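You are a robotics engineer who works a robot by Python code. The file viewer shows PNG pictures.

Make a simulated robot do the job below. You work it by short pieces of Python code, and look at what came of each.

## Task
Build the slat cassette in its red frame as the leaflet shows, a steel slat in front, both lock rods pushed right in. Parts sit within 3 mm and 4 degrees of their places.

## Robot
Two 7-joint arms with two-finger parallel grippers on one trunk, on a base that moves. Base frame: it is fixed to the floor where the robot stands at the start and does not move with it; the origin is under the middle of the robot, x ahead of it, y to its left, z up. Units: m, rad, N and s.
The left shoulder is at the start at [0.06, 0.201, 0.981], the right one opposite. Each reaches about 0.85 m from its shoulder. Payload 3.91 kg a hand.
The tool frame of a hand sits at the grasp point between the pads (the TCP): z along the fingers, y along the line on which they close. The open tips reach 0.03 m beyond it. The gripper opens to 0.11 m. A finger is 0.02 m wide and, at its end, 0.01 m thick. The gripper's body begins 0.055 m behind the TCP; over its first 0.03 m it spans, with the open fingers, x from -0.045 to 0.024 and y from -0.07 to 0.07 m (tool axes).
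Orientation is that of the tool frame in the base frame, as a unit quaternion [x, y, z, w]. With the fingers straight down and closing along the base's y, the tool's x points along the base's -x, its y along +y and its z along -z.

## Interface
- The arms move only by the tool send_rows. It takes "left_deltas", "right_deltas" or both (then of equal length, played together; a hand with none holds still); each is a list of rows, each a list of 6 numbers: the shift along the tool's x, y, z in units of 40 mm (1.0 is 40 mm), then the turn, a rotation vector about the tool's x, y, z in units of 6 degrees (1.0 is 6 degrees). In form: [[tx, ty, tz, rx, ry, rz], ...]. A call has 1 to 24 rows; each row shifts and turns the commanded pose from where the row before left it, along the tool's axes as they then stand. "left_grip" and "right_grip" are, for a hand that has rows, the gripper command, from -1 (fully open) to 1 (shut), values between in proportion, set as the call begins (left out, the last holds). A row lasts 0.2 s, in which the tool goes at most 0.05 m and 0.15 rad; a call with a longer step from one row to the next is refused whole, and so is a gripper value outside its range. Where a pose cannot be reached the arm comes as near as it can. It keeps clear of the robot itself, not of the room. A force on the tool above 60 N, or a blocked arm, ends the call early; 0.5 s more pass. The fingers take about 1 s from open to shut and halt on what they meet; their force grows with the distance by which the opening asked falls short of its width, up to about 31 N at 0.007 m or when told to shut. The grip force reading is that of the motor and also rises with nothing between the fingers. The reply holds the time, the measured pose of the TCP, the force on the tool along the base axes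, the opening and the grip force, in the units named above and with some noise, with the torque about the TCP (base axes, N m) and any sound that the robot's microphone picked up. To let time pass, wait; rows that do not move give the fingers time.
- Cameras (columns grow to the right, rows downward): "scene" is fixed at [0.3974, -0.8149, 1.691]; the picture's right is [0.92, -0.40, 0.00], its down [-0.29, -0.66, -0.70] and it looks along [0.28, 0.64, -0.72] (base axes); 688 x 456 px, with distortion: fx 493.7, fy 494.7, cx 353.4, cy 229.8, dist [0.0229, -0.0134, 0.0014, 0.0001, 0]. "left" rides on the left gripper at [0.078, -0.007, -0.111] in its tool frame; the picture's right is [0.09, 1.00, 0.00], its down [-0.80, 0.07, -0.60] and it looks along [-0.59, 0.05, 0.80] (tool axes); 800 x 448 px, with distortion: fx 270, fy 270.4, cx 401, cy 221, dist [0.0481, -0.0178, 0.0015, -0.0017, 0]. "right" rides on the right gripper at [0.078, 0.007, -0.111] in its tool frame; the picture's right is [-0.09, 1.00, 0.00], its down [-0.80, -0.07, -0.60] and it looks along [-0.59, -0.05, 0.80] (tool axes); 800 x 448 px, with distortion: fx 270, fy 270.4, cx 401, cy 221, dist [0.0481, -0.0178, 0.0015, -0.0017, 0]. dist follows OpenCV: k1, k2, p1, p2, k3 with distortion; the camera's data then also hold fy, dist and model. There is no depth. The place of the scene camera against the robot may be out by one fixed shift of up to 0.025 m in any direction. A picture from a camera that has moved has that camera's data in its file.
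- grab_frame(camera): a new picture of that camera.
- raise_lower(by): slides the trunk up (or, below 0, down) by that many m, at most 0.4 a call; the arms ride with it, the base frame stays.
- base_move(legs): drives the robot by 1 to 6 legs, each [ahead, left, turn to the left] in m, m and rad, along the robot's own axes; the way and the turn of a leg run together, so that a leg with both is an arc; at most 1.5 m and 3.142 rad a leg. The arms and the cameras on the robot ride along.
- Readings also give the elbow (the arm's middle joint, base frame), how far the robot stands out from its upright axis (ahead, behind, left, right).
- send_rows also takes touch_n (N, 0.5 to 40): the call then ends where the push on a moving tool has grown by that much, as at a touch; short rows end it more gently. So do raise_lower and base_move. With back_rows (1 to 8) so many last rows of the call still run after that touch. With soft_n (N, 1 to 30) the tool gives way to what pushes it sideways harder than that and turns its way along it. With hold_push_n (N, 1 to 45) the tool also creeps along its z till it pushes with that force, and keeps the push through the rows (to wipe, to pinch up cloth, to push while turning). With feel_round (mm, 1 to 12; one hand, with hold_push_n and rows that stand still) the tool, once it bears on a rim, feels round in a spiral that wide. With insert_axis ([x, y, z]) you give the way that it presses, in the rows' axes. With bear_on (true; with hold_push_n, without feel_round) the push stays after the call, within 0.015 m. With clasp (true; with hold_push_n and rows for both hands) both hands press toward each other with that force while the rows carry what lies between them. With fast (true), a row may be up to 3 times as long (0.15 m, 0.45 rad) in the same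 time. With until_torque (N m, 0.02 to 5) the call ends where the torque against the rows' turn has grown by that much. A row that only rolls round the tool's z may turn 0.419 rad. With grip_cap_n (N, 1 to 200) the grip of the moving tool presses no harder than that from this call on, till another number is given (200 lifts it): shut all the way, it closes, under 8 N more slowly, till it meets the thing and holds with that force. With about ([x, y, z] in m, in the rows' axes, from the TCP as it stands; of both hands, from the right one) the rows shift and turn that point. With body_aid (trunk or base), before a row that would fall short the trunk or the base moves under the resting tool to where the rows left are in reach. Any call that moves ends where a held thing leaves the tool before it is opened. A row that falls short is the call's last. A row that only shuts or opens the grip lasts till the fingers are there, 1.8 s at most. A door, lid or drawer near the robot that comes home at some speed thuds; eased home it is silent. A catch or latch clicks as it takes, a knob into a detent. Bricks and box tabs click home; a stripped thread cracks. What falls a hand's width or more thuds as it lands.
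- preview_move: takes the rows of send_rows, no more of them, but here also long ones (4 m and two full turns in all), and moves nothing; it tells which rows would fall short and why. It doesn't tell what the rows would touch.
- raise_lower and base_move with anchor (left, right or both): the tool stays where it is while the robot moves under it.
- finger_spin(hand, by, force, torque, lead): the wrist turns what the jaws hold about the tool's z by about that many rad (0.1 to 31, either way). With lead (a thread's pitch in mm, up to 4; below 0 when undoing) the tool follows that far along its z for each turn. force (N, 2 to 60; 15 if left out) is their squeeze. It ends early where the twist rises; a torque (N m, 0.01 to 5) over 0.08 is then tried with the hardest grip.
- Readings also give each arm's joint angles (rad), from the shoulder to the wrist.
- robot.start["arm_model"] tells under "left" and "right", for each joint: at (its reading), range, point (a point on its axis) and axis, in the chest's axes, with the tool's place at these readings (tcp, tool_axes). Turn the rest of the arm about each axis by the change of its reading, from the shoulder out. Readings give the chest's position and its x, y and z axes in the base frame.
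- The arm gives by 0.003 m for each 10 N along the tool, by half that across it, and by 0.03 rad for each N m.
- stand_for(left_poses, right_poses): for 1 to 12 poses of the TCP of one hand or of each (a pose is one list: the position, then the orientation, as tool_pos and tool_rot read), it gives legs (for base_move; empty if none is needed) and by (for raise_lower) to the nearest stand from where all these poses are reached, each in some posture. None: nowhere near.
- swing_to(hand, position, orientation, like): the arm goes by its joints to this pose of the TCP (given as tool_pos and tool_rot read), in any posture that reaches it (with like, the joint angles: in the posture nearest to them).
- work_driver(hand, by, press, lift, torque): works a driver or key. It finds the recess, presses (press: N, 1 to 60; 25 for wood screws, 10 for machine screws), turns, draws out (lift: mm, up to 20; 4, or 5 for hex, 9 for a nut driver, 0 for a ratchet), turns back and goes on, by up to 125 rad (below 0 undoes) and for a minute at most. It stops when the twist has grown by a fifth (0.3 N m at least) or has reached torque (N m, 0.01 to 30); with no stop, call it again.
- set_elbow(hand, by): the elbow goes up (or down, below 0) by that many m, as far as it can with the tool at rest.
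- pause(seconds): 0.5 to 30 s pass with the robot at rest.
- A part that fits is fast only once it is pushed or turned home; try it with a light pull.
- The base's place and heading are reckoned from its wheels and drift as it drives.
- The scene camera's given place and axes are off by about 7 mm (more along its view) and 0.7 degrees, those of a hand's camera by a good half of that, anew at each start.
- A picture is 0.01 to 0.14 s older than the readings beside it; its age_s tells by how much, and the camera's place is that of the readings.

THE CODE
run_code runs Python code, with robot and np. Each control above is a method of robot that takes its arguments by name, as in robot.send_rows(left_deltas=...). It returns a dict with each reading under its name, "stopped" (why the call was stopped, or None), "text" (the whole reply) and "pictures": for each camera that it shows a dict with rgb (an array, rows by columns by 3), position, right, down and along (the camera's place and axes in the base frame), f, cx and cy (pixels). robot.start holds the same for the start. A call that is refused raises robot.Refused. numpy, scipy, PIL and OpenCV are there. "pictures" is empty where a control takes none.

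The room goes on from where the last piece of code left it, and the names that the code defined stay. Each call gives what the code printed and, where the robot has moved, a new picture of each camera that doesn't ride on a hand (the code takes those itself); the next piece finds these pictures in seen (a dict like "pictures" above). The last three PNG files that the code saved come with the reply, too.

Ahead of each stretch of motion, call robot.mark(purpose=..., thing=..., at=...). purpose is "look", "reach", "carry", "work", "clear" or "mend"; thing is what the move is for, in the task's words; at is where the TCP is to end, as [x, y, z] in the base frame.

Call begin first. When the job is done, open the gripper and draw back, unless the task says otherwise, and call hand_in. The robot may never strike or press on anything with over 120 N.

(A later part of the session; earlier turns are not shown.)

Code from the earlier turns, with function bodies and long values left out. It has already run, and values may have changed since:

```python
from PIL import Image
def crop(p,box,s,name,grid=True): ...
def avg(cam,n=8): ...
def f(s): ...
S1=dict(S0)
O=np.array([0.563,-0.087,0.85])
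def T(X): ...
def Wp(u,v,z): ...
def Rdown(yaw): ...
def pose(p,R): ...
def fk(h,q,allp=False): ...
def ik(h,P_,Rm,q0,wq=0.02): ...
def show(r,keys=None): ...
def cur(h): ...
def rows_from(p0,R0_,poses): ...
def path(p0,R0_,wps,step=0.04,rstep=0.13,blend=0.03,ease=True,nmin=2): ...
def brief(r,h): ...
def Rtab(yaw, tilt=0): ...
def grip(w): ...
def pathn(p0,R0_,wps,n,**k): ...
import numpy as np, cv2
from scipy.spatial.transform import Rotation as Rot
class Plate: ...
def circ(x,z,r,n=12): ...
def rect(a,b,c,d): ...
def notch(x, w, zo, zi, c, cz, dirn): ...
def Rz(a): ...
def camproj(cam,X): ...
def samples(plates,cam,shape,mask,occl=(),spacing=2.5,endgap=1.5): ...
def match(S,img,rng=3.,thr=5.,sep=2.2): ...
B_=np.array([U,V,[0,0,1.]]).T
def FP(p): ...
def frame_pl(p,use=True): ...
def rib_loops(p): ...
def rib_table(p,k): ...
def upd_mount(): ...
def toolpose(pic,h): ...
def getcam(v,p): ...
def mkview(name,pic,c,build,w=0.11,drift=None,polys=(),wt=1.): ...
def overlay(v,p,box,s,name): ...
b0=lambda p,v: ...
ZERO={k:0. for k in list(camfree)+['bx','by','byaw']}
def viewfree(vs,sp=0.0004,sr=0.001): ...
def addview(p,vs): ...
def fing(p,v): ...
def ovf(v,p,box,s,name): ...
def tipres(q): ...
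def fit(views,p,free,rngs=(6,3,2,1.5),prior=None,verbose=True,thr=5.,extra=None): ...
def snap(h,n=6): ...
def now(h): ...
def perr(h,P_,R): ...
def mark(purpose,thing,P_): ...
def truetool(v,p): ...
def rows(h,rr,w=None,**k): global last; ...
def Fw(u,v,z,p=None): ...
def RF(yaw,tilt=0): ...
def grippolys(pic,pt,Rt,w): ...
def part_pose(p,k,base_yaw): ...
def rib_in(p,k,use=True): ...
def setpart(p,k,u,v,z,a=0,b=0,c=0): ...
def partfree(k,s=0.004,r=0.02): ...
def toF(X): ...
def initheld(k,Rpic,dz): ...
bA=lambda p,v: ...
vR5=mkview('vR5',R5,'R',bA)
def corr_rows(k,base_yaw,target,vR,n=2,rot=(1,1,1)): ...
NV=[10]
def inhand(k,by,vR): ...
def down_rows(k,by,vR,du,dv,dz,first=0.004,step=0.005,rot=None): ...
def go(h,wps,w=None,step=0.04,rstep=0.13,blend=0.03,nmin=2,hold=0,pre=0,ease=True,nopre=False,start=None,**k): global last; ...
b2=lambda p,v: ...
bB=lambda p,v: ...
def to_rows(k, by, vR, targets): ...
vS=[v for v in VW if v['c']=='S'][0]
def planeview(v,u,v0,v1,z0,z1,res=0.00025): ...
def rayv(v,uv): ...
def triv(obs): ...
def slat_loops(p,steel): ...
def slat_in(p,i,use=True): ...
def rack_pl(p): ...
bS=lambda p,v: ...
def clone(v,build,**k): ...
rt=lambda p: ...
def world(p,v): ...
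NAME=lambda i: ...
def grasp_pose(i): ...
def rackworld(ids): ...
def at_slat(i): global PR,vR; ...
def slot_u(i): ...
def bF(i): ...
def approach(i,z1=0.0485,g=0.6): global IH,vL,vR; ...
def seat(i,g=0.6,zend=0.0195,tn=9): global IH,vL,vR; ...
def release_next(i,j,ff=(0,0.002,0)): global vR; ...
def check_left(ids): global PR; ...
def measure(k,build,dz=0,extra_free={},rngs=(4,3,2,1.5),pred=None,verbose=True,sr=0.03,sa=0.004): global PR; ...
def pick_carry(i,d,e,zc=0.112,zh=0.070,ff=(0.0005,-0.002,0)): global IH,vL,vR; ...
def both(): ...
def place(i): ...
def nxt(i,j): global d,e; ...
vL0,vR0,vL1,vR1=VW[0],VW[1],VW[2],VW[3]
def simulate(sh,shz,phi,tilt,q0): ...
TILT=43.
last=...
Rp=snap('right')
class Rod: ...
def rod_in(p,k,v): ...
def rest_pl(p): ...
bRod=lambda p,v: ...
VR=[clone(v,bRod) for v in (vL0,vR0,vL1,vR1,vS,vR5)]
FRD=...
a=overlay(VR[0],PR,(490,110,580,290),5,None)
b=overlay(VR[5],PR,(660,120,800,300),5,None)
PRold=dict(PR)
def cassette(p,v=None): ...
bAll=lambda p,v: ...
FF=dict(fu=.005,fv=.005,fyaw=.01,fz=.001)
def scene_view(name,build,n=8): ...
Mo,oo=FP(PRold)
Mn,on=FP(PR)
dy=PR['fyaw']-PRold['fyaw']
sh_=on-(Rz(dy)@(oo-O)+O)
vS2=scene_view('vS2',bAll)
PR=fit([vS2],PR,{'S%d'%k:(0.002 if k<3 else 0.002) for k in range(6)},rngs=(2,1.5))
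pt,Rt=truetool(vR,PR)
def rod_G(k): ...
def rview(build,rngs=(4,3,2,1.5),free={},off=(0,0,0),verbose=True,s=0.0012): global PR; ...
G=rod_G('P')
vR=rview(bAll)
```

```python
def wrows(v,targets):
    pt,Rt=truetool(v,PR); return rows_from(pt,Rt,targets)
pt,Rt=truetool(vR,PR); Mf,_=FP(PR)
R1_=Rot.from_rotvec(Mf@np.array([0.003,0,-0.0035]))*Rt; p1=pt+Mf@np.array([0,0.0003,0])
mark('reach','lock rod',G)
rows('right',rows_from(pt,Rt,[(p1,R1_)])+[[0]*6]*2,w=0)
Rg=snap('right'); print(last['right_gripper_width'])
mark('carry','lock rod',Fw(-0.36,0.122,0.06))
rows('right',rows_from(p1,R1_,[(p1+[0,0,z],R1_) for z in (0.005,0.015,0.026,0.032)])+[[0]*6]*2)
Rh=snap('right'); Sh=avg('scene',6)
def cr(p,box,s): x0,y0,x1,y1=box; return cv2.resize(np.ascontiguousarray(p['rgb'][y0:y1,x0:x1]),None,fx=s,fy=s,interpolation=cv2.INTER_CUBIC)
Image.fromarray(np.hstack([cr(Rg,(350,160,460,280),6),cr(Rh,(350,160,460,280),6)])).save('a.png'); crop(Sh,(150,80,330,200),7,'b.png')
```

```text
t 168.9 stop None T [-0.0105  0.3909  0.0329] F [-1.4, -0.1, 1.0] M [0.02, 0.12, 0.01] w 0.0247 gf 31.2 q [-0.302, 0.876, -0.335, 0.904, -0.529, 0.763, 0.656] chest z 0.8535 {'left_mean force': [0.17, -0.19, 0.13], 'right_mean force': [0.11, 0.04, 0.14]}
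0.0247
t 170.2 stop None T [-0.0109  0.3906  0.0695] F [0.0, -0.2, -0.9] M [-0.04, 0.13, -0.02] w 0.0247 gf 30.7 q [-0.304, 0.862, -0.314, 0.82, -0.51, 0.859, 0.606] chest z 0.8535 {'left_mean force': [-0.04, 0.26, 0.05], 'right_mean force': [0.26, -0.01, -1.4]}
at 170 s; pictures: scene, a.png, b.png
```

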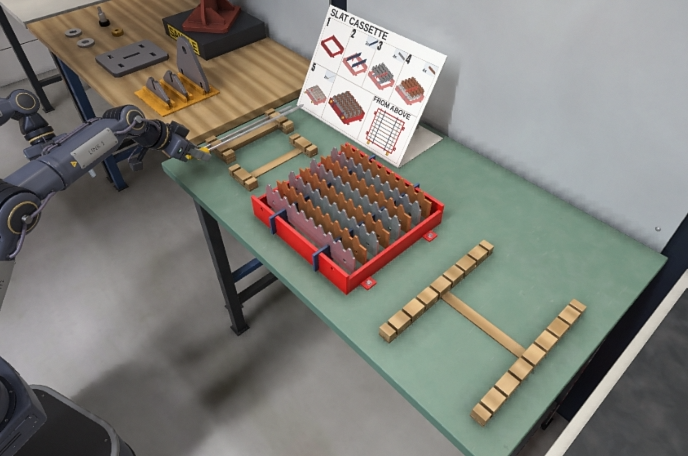

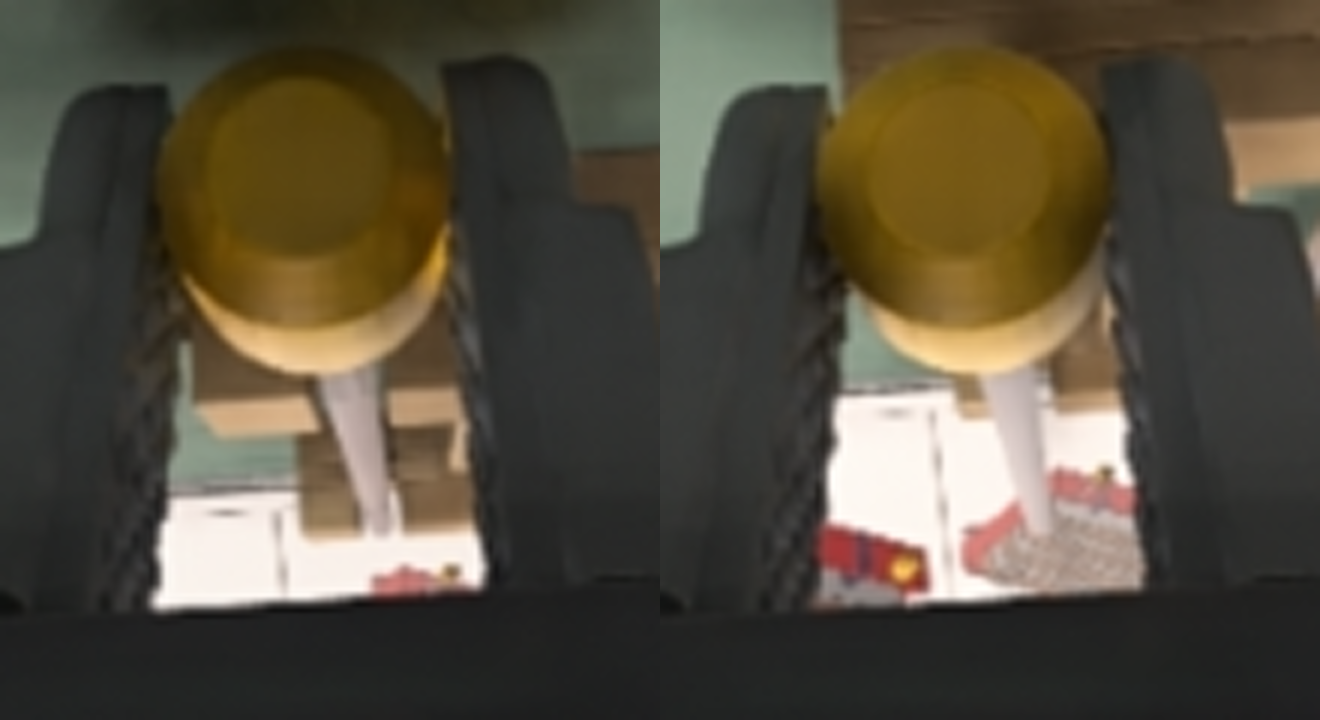

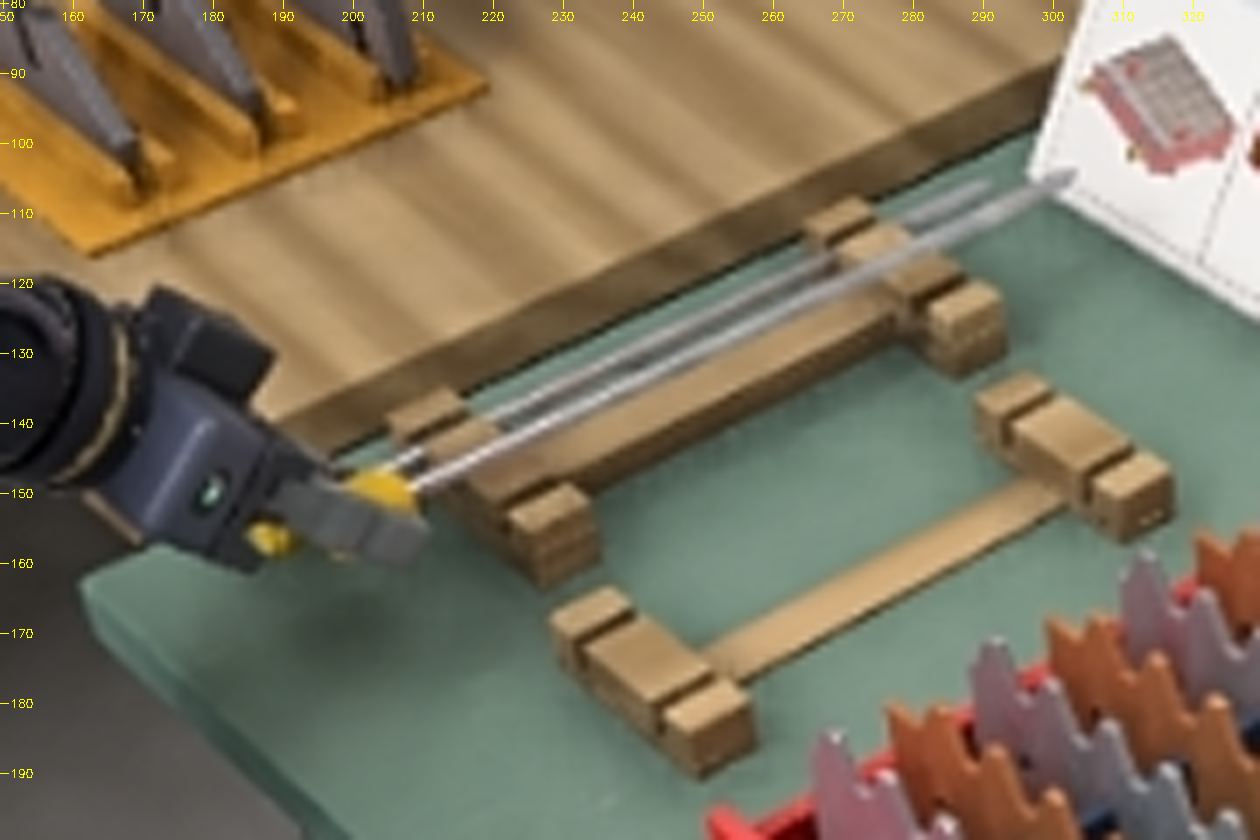

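```python
M_,o_=part_pose(PR,'P',0); IHr=(R1_.as_matrix().T@M_,R1_.inv().apply(o_-p1),0); print(IHr[1]*1e3)
pt,Rt=p1+[0,0,0.034],R1_
Rh_=Rot.from_matrix(Mf@IHr[0].T)   # tool turn that holds the rod along the holes
def tcp_for(utip,v,z): return Fw(utip-PR['rl'],v,z)-Rh_.apply(IHr[1])
HZ=0.047
wps=[(tcp_for(-0.025,0.205,0.056),Rh_),(tcp_for(-0.022,0.124,HZ+0.001),Rh_),(tcp_for(-0.012,0.122,HZ),Rh_)]
mark('carry','lock rod',wps[-1][0])
go('right',wps,step=0.036,blend=0.03,hold=2,start=(pt,Rt))
vR=rview(cassette); overlay(vR,PR,(150,140,520,290),3.8,'a.png')
Sh=avg('scene',8); crop(Sh,(90,180,330,340),5.5,'b.png'); crop(vR['pic'],(380,210,450,270),16,'c.png')
```

```text
[-13.958    0.0365  30.8784]
t 174.9 stop None T [-0.3678  0.1263  0.0567] F [-0.5, -0.1, -2.0] M [-0.04, 0.11, -0.03] w 0.0247 gf 30.7 q [-0.775, -0.684, -0.489, 2.313, -1.19, 1.094, 0.915] chest z 0.8524 {'left_mean force': [0.14, 0.21, -0.08], 'right_mean force': [0.12, 0.15, -1.22]}
 rows 18 err [-0.49  3.21 -3.48] [ 5.4 -1.  -7. ]
vR102:n81,0.14 

view off [-0.0141  0.8271  0.608   0.4563 -0.7889  0.9137]
tool [-363.4896  126.0576   57.441 ] [-0.7843  2.3121 -2.5584]
at 175 s; pictures: scene, a.png, b.png, c.png
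```

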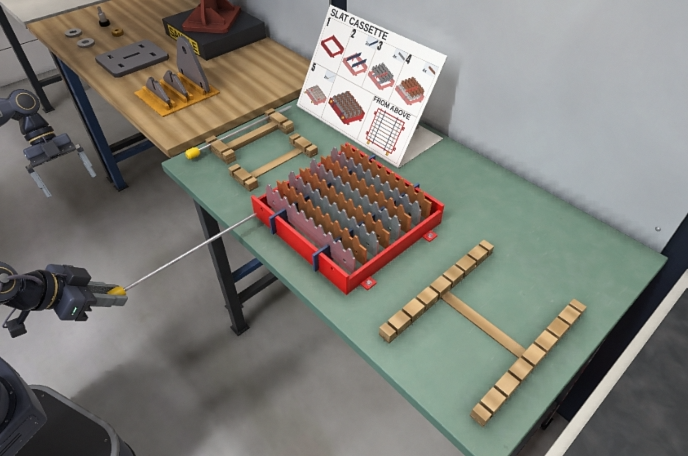

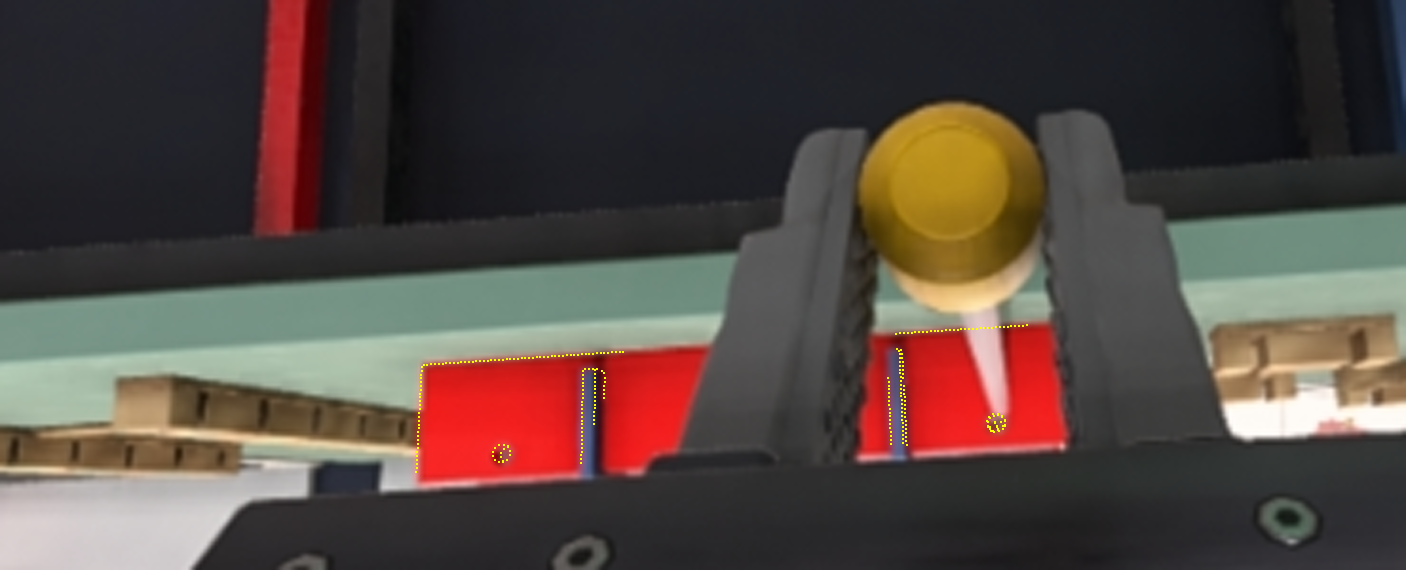

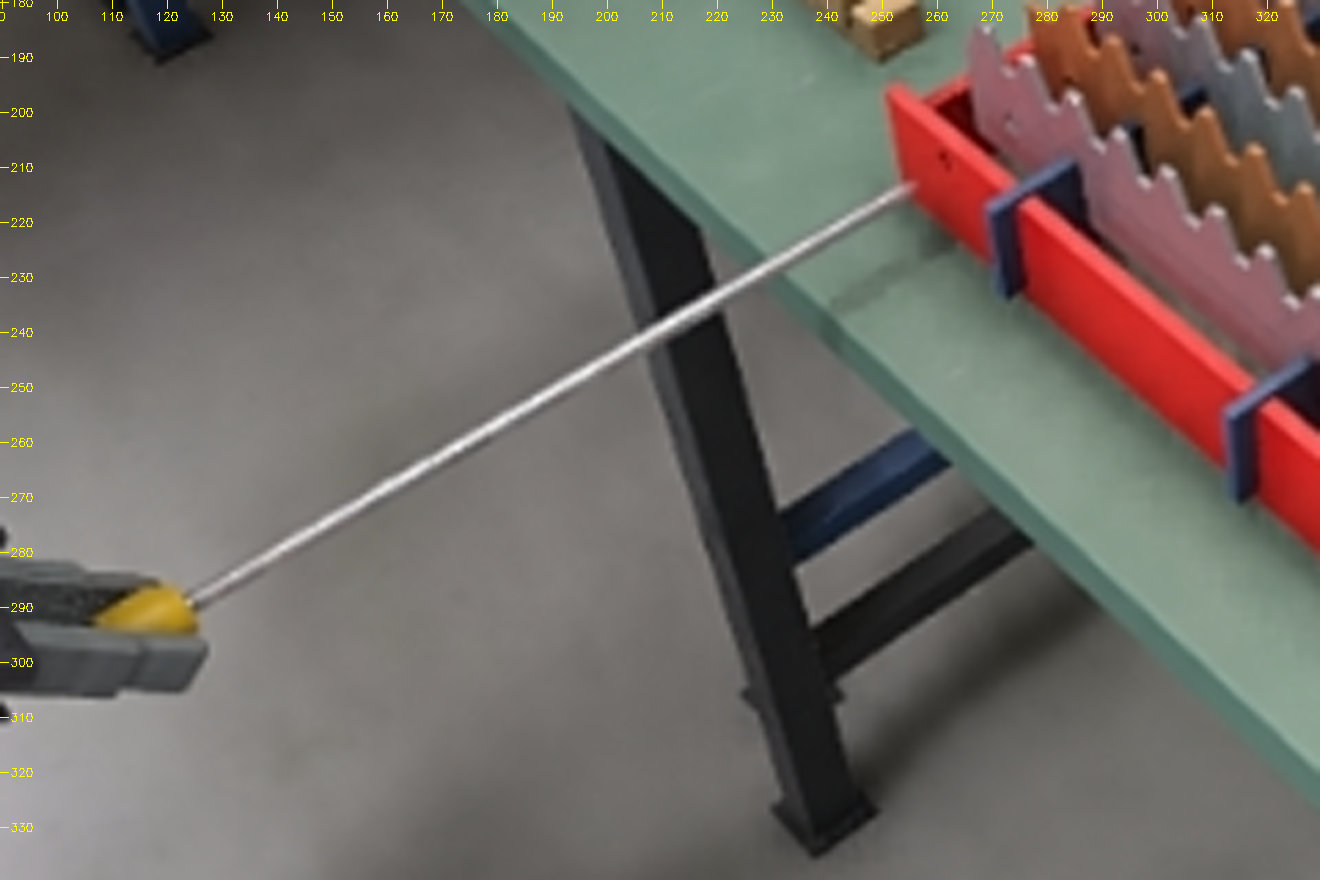

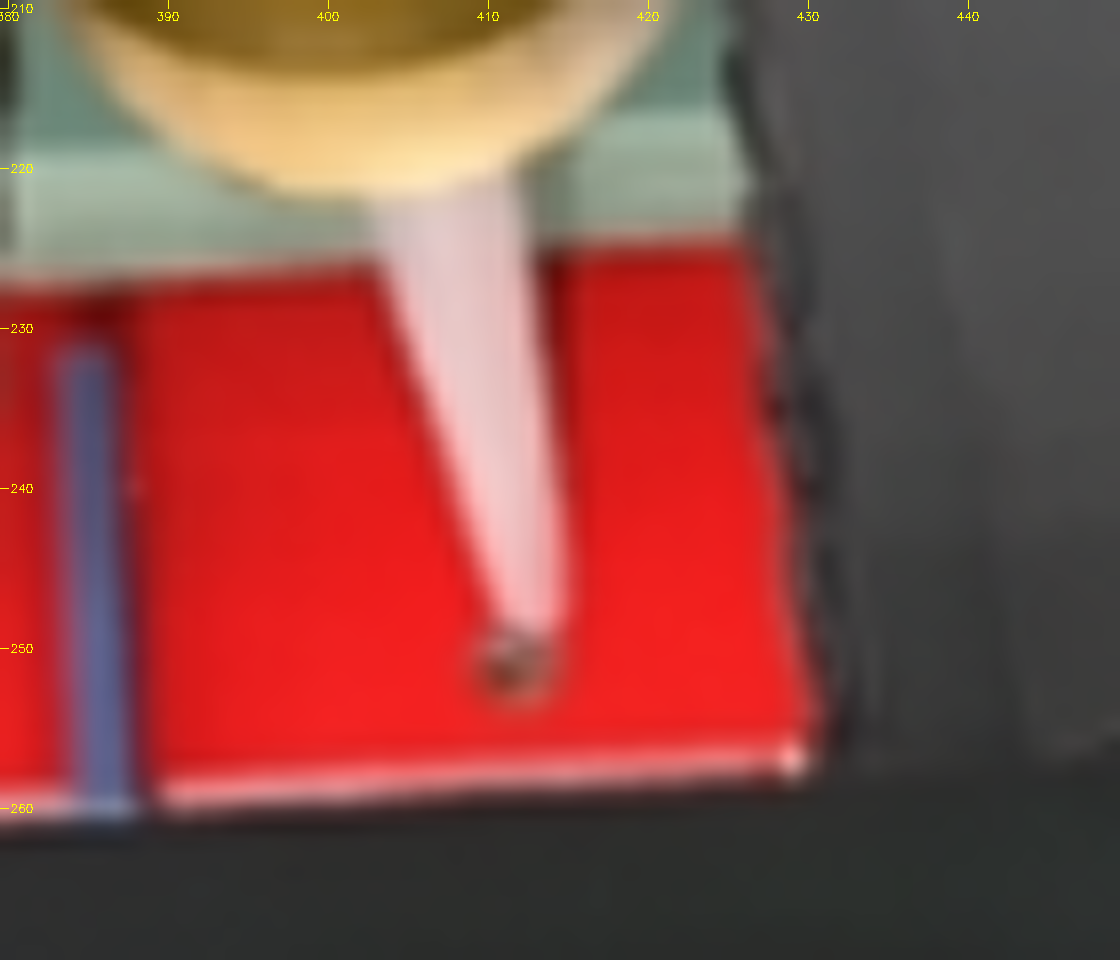

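```python
PR['kc']=0.0045
DONE=[]
def rodmeasure(k,rngs=(3,2,1.5),sr=0.008,pics=None):
    global PR,vR,vS3,IHr
    build=lambda p,v: cassette(p)+[rod_in(p,q,v) for q in DONE+[k]]
    Rp=snap('right',6); NV[0]+=1; vR=mkview('vR%d'%NV[0],Rp,'R',build); addview(PR,[vR]); pt,Rt=toolpose(Rp,'right')
    vS3=scene_view('vS3',build)
    for q in grippolys(rayv(vS3,0),pt,Rt,0.025): cv2.fillPoly(vS3['mask'],[q],1)
    Mf,of=FP(PR); setpart(PR,k,*((pt+Rt.apply(IHr[1])-of)@Mf),*Rot.from_matrix(Mf.T@Rt.as_matrix()@IHr[0]).as_rotvec())
    def link(q):
        pt,Rt=truetool(vR,q); M,o=part_pose(q,k,0); return (Rt.inv().apply(o-pt)-IHr[1])/0.0004
    fr={k+'u':.003,k+'v':.003,k+'z':.003,k+'b':sr,k+'c':sr}
    PR=fit([vR,vS3],PR,dict(fr,**viewfree([vR],0.001,0.002)),rngs=rngs,prior=ZERO,extra=link)
    M,o=part_pose(PR,k,0); pt,Rt=truetool(vR,PR); ih=(Rt.as_matrix().T@M,Rt.inv().apply(o-pt),0)
    print('knob',toF(o)*1e3,'tip',toF(o+M[:,0]*PR['rl'])*1e3,'in-hand shift',(ih[1]-IHr[1])*1e3,'axis change',(ih[0][:,0]-IHr[0][:,0])*1e3)
    return ih
ih=rodmeasure('P')
a=overlay(vR,PR,(365,160,445,270),8,None); b=overlay(vS3,PR,(195,170,305,280),8,None); Image.fromarray(np.hstack([a,b])).save('a.png')
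```

```text
vR103:n158,0.27 vS3:n525,0.10 [ 1.6 -0.3  1.1]
Pu=-332.12(0.91) Pv=125.08(0.47) Pz=42.83(0.47) Pb=2.05(3.21) Pc=-5.56(2.65)
knob [-332.123   125.0751   42.825 ] tip [-12.0431 123.2959  42.1652] in-hand shift [ 0.6448 -0.114   0.4225] axis change [ 3.3308 -0.4337  3.582 ]
at 175 s; pictures: a.png
```

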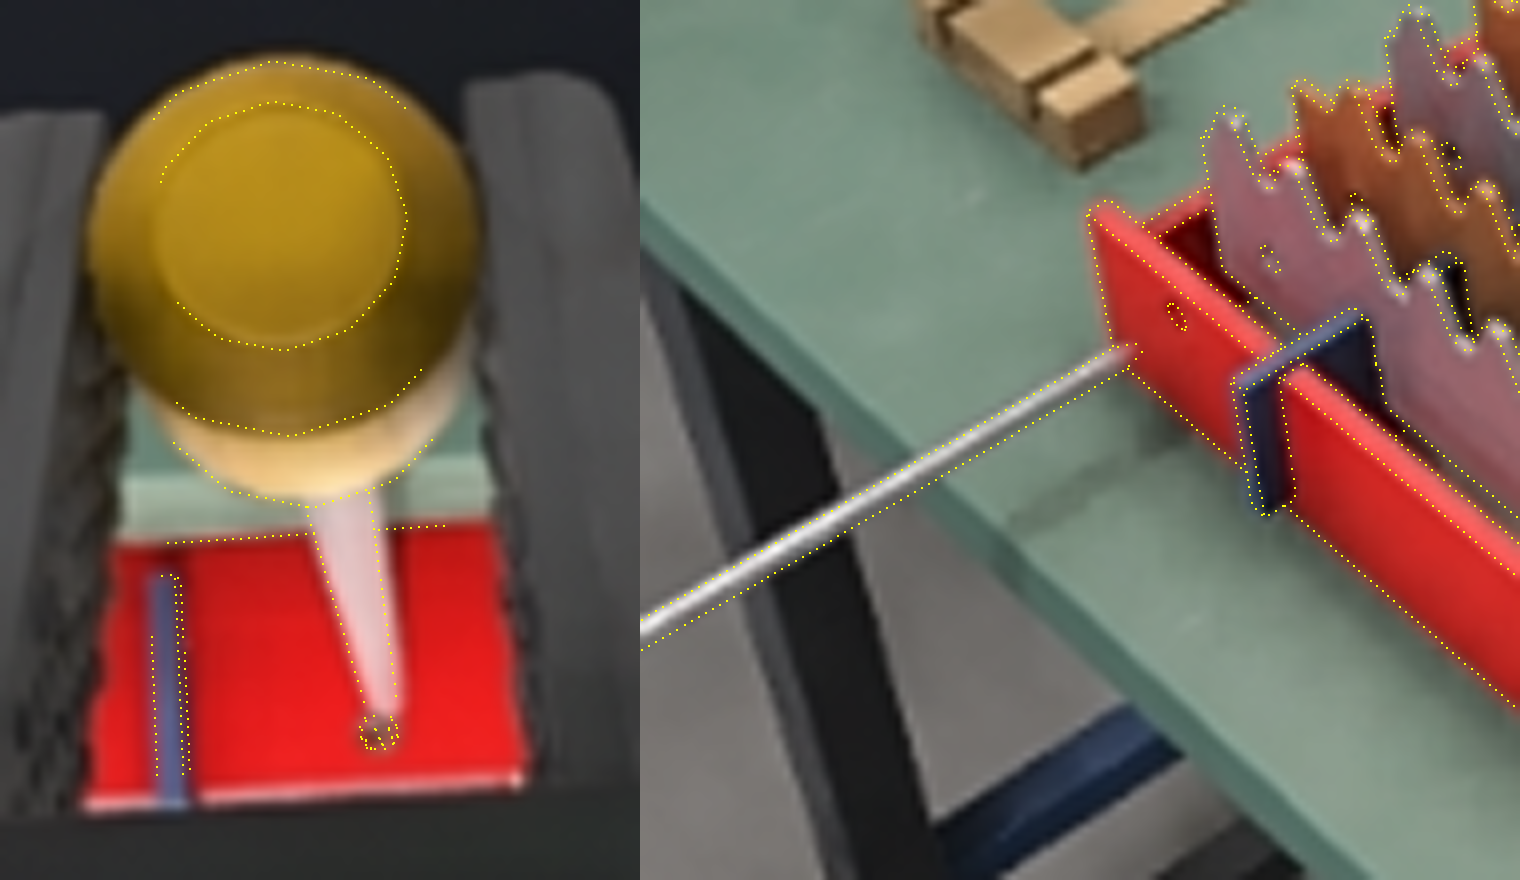

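```python
IHr=ih
def rod_rows(k,targets):
    # targets: (tip u, tip v, tip z, pitch b, yaw c)
    M,o=part_pose(PR,k,0); Mf,of=FP(PR); pt,Rt=truetool(vR,PR); out=[]
    for u,v,z,b,c in targets:
        Mt=Mf@Rot.from_rotvec([PR[k+'a'],b,c]).as_matrix(); dR=Rot.from_matrix(Mt@M.T); ot=of+Mf@np.array([u,v,z])-Mt[:,0]*PR['rl']
        out.append((ot+dR.apply(pt-o),dR*Rt))
    return rows_from(pt,Rt,out)
HZ=0.0467
mark('work','lock rod',tcp_for(0.320,0.122,HZ))
rows('right',rod_rows('P',[(-0.008,0.1225,0.045,0.0015,-0.004),(-0.004,0.122,HZ,0.001,-0.0025)])+[[0]*6]*2)
ih=rodmeasure('P')
a=overlay(vR,PR,(385,225,435,270),16,None); b=cr(vR['pic'],(385,225,435,270),16); Image.fromarray(np.hstack([a,b])).save('a.png'); crop(vS3['pic'],(230,190,290,235),16,'b.png')
```

```text
t 175.9 stop None T [-0.3596  0.1232  0.0609] F [-0.6, 0.3, -1.0] M [-0.05, 0.11, 0.01] w 0.0247 gf 30.6 q [-0.782, -0.668, -0.511, 2.283, -1.19, 1.084, 0.892] chest z 0.8523 {'left_mean force': [-0.41, 0.06, 0.17], 'right_mean force': [0.02, 0.41, -1.49]}
vR104:n164,0.27 vS3:n520,0.10 [ 0.5 -0.   0.2]
Pu=-324.18(0.90) Pv=122.08(0.47) Pz=47.14(0.47) Pb=5.04(3.20) Pc=-5.12(2.57)
knob [-324.1757  122.0835   47.1405] tip [ -4.0984 120.4494  45.5216] in-hand shift [ 0.1824 -0.0037  0.08  ] axis change [ 1.5063 -0.0124  1.6095]
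at 176 s; pictures: scene, a.png, b.png
```

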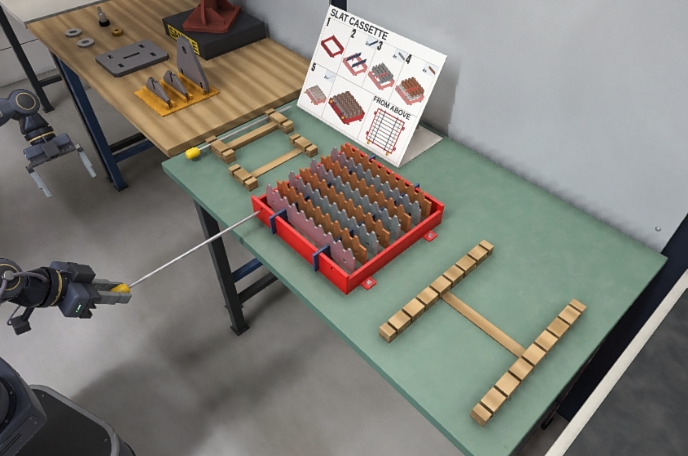

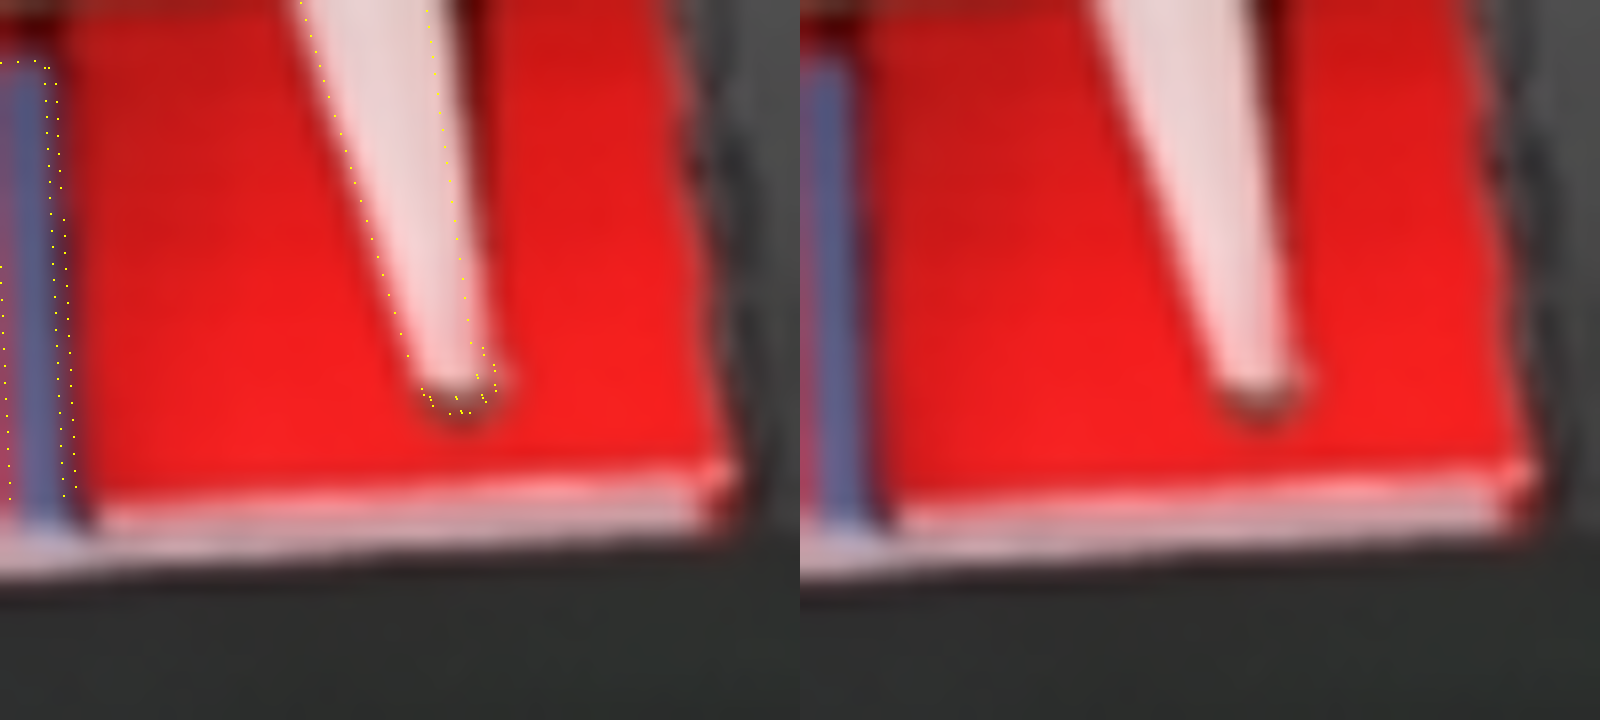

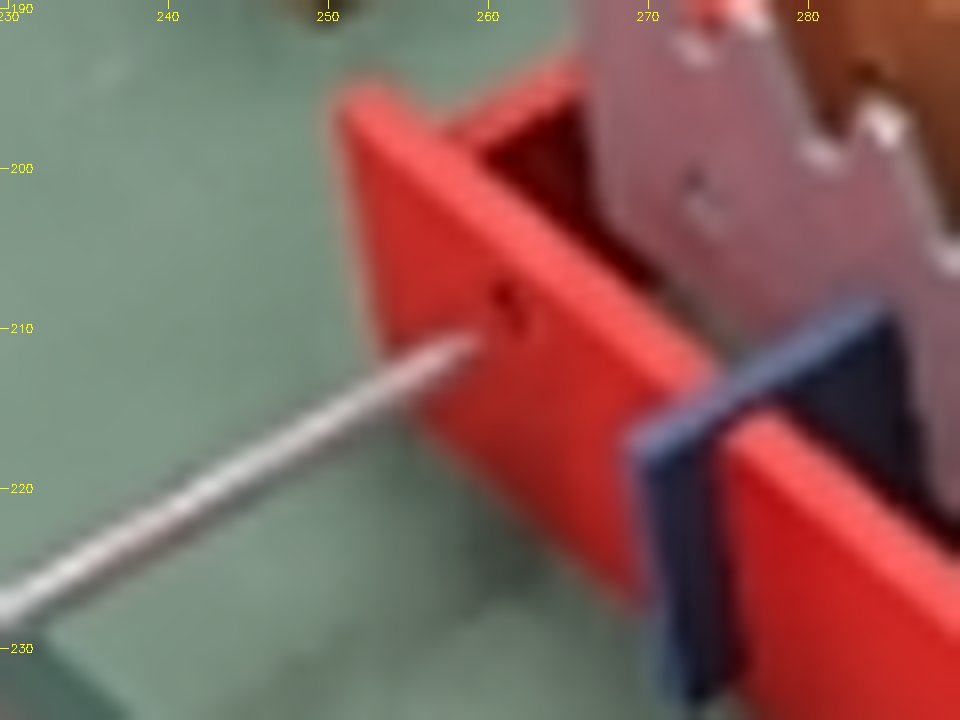

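```python
def feed(k,vh,u1,tn=8,g=0.7,step=0.02,first=0.003,dz=0.,dv=0.):
    M,o=part_pose(PR,k,0); tip=toF(o+M[:,0]*PR['rl']); b,c=PR[k+'b']*(1-g),PR[k+'c']*(1-g)
    n=int(np.ceil((u1-tip[0]-first)/step)); us=np.r_[tip[0]+first,np.linspace(tip[0]+first,u1,n+1)[1:]]
    rr=rod_rows(k,[(u,vh+dv,HZ+dz,b,c) for u in us])
    pv=robot.preview_move(right_deltas=rr)['text']; assert 'every row is in reach' in pv,pv
    rows('right',rr,touch_n=tn); print('F table',np.array(last['right_ft_force'])@B_,'M',np.array(last['right_wrist_torque'])@B_)
feed('P',0.122,0.085)
ih=rodmeasure('P'); overlay(vS3,PR,(130,170,330,300),6,'a.png')
```

```text
t 180.1 stop None T [-0.2714  0.1228  0.0626] F [0.4, 0.1, -0.4] M [-0.03, 0.21, 0.09] w 0.0246 gf 31.0 q [-0.939, -0.419, -0.871, 2.07, -1.203, 0.846, 0.826] chest z 0.8523 {}
F table [ 0.4105 -0.0385 -0.4   ] M [0.0415 0.208  0.09  ]
vR105:n266,0.33 vS3:n479,0.10 [ 0.7 -0.3  0.3]
Pu=-236.96(0.87) Pv=122.15(0.50) Pz=49.62(0.41) Pb=6.64(4.01) Pc=-7.62(3.05)
knob [-236.9637  122.1501   49.6178] tip [ 83.1055 119.7205  47.4827] in-hand shift [ 0.2881 -0.1064  0.1241] axis change [ 6.8631 -4.143   7.2398]
at 180 s; pictures: scene, a.png
```

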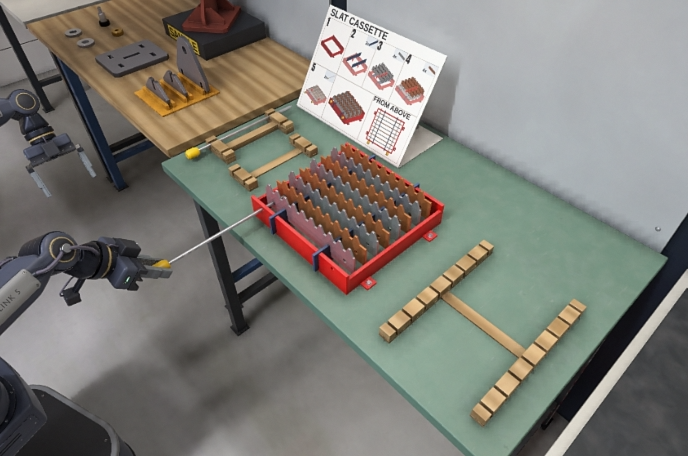

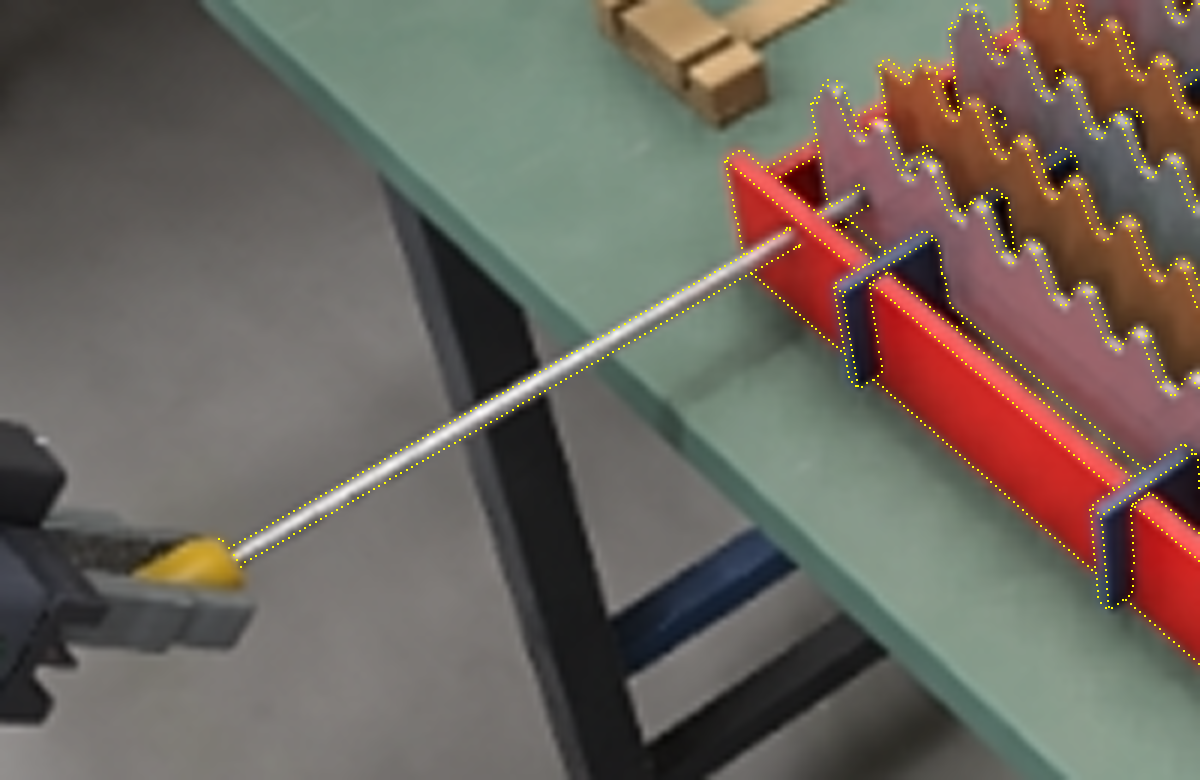

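```python
def feed2(k,vh,u1,tn=8,rot=(0,0),step=0.02,first=0.01,dz=0.,dv=0.,tail=()):
    M,o=part_pose(PR,k,0); Mf,of=FP(PR); c=toF(o); pt,Rt=truetool(vR,PR); u1=u1-PR['rl']
    n=int(np.ceil((u1-c[0]-first)/step)); us=np.r_[c[0]+first,np.linspace(c[0]+first,u1,n+1)[1:],np.array(tail)-PR['rl']]
    dR=Rot.from_rotvec(Mf@np.array([0,rot[0],rot[1]]))
    rr=rows_from(pt,Rt,[(Fw(u,vh+dv,HZ+dz)+dR.apply(pt-o),dR*Rt) for u in us])
    pv=robot.preview_move(right_deltas=rr)['text']; assert 'every row is in reach' in pv,pv
    rows('right',rr,touch_n=tn); print('F table',np.array(last['right_ft_force'])@B_,'M',np.array(last['right_wrist_torque'])@B_)
feed2('P',0.122,0.222,rot=(0,0.003))
ih=rodmeasure('P'); overlay(vS3,PR,(170,140,370,270),6,'a.png')
```

```text
t 186.1 stop None T [-0.1328  0.1242  0.0591] F [-0.3, -0.5, 0.2] M [-0.01, -0.03, -0.06] w 0.0246 gf 31.1 q [-1.904, -0.394, -1.88, 1.639, -1.19, 0.78, 0.689] chest z 0.853 {}
F table [-0.449 -0.372  0.2  ] M [-0.0194 -0.025  -0.06  ]
vR106:n290,0.24 vS3:n414,0.09 [ 0.2  0.1 -0.1]
Pu=-97.46(0.75) Pv=123.25(0.48) Pz=45.84(0.37) Pb=-2.45(6.01) Pc=0.31(4.91)
knob [-97.4626 123.2543  45.8354] tip [222.622  123.352   46.6193] in-hand shift [ 0.0748  0.0567 -0.0369] axis change [ 0.6586 -1.5913  0.6934]
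at 186 s; pictures: scene, a.png
```

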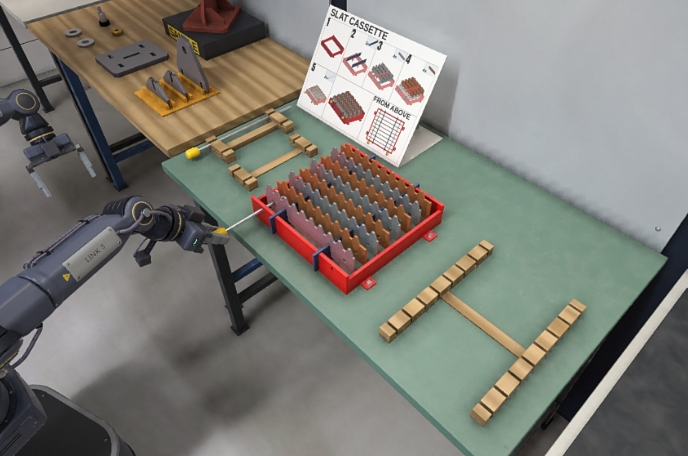

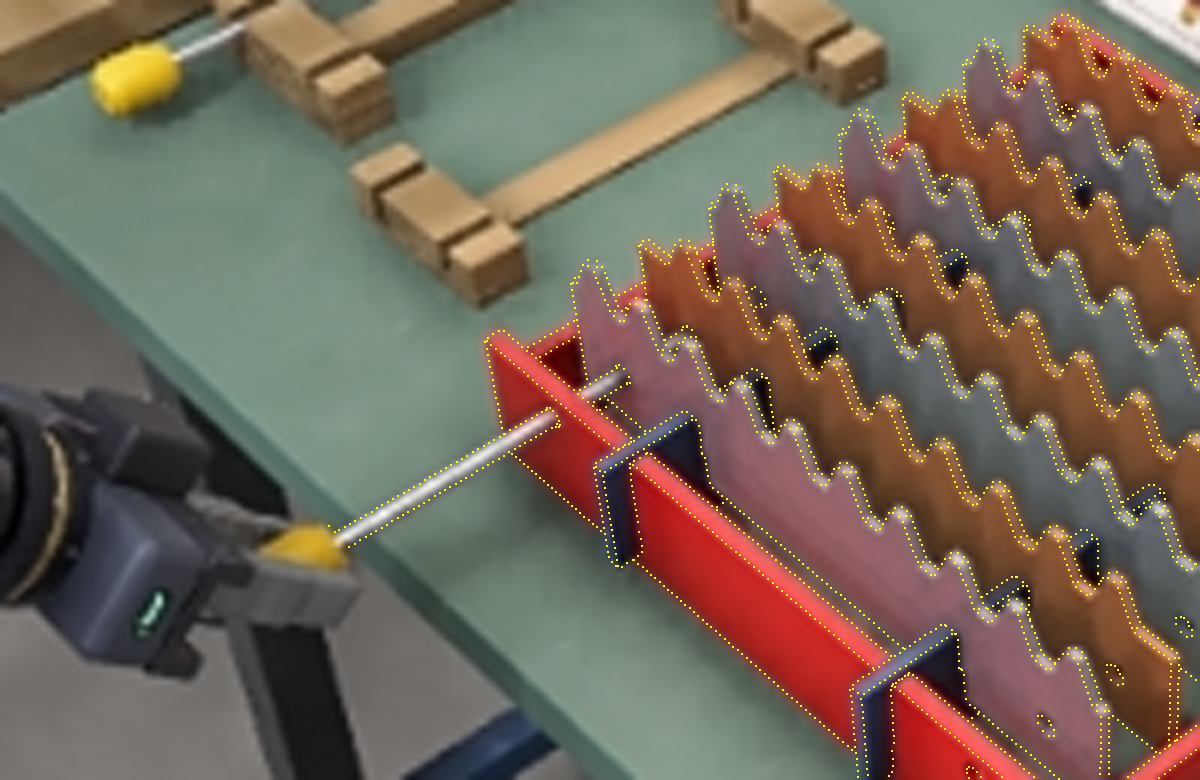

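```python
feed2('P',0.122,0.310,tn=10,rot=(0,-0.001),dz=0.0003,tail=(0.315,0.319,0.323,0.326))
ih=rodmeasure('P'); overlay(vS3,PR,(200,130,400,260),6,'a.png'); crop(vS3['pic'],(225,185,295,240),16,'b.png'); print(last['text'][-400:])
```

```text
t 191.2 stop stopped in row 9 (right hand): the force on the tool changed by as much as was asked; the commanded pose now lies on the row's line, as far along as the tool got T [-0.0344  0.1228  0.0595] F [-2.8, 0.8, 1.6] M [0.01, 0.08, 0.06] w 0.0246 gf 30.9 q [-2.236, -0.693, -1.984, 1.201, -1.325, 0.979, 0.532] chest z 0.8516 {}
F table [-2.3753  1.6846  1.6   ] M [0.036  0.0721 0.06  ]
vR107:n762,0.22 vS3:n366,0.08 [-0.   0.  -0.3]
Pu=1.97(0.43) Pv=121.58(0.24) Pz=46.41(0.22) Pb=8.22(6.35) Pc=3.92(6.58)
knob [  1.9745 121.5836  46.413 ] tip [322.0468 122.8531  43.7883] in-hand shift [-0.0136  0.0035 -0.1143] axis change [ 3.7504 -0.4147  3.9917]
up): [-0.296, 0.294]
robot x, y, heading: [-0.2963, -0.0246, 0.685]
stands out: [0.683, 0.287, 0.342, 0.527]
chest position: [-0.2956, -0.023, 0.8516]
chest axes: [[0.7741, 0.633, -0.0022], [-0.633, 0.7741, 0.0004], [0.0019, 0.0011, 1.0]]
stopped in row 9 (right hand): the force on the tool changed by as much as was asked; the commanded pose now lies on the row's line, as far along as the tool got
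at 191 s; pictures: scene, a.png, b.png
```

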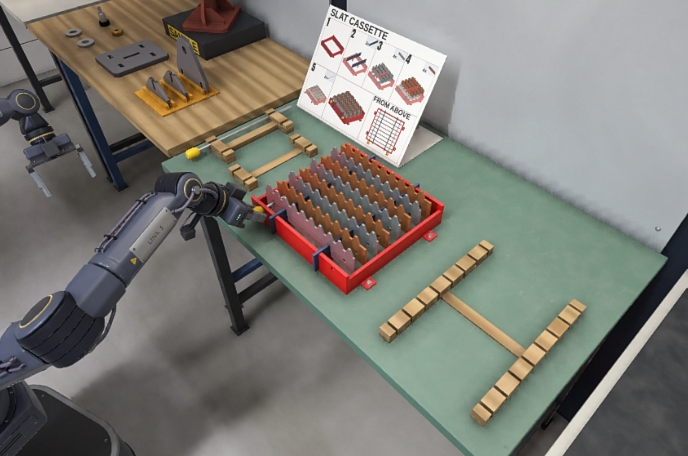

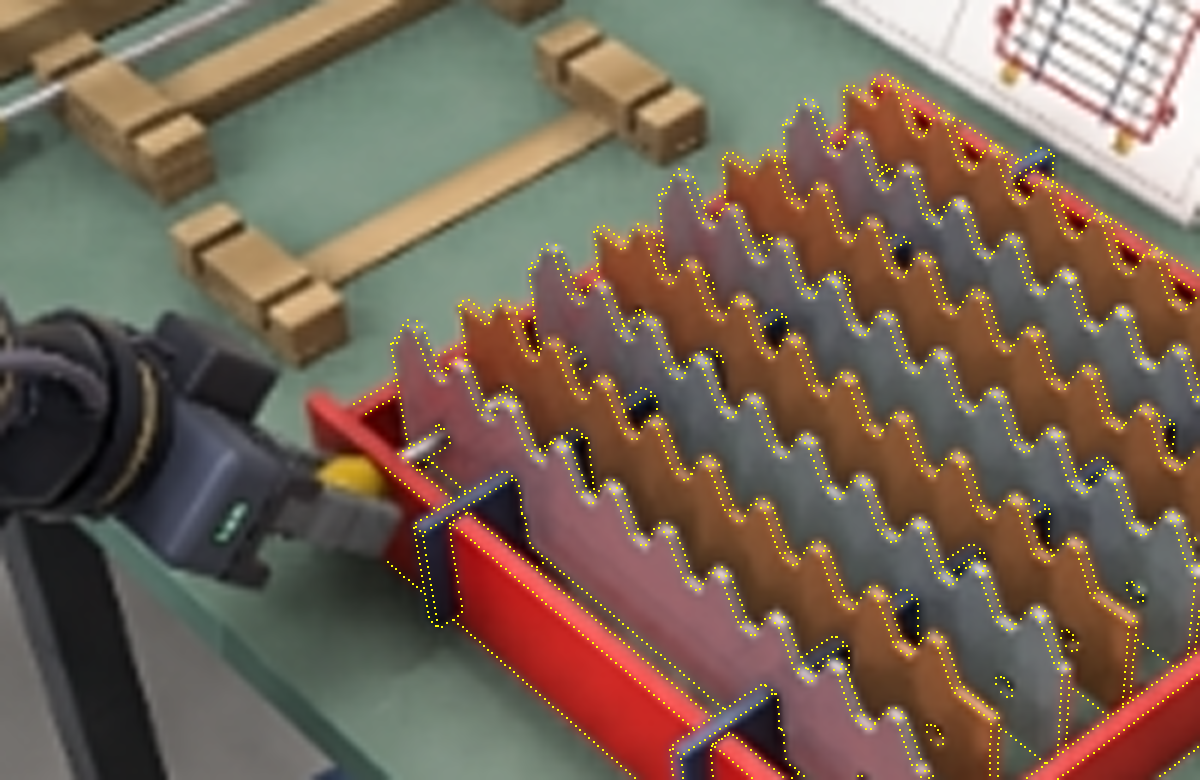

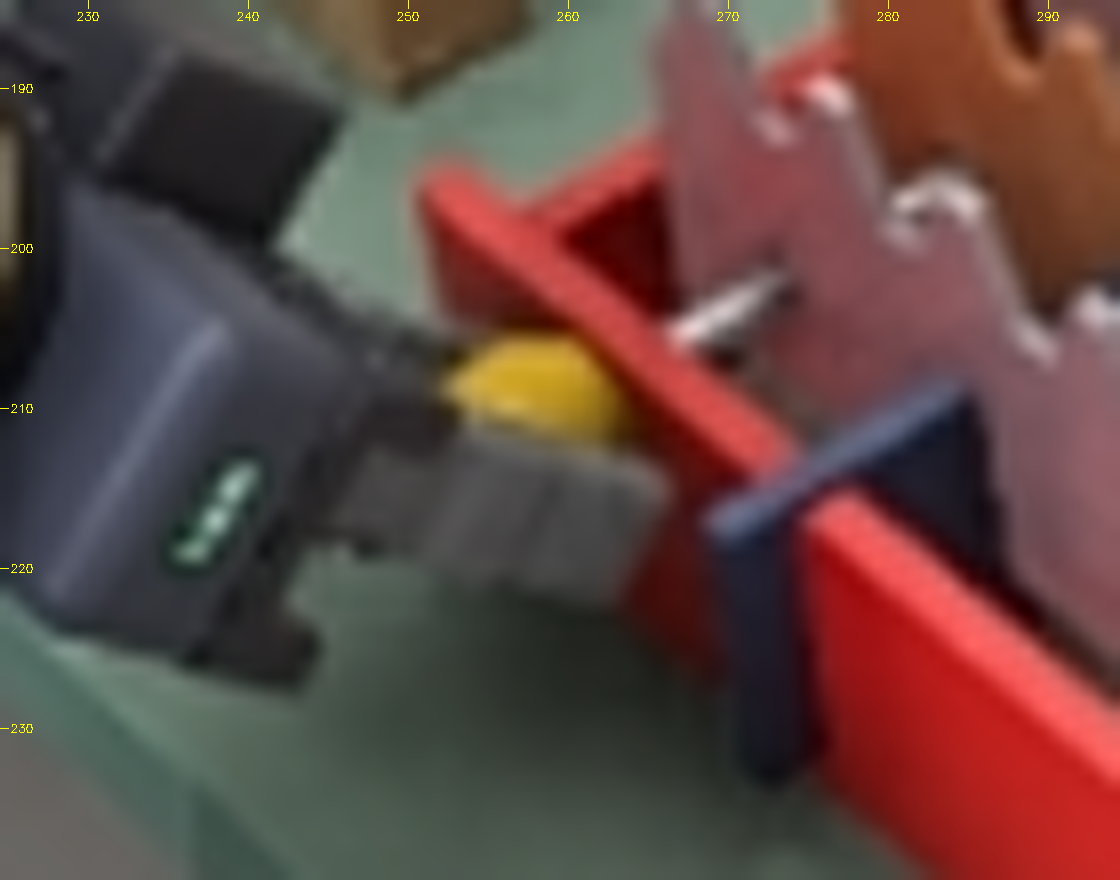

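```python
pt,Rt=truetool(vR,PR); DONE.append('P'); PR.update(Pb=0,Pc=0,Pu=0.0)
G=rod_G('Q')+Mf@np.array([-0.001,0,0])
wps=[(Fw(-0.07,0.125,0.09),Rt),(G+Mf@np.array([-0.028,-0.004,0.048]),RF(0,TILT)),(G+[0,0,0.003],RF(0,TILT))]
rr=rows_from(pt,Rt,path(pt,Rt,wps,step=0.038,blend=0.025)); print(len(rr),robot.preview_move(right_deltas=rr)['text'])
```

```text
13 right hand would fall short: row 4, 5, 6, 7, 8, 9, 10, 11, 12, 13 (row 4: joint 1 at its end (1 is at the shoulder); short by 0.017 m and 0.0 rad; another posture of the arm reaches the last pose; with body_aid the robot looks for a place from which the rows are in reach)
at 191 s; pictures: scene
```

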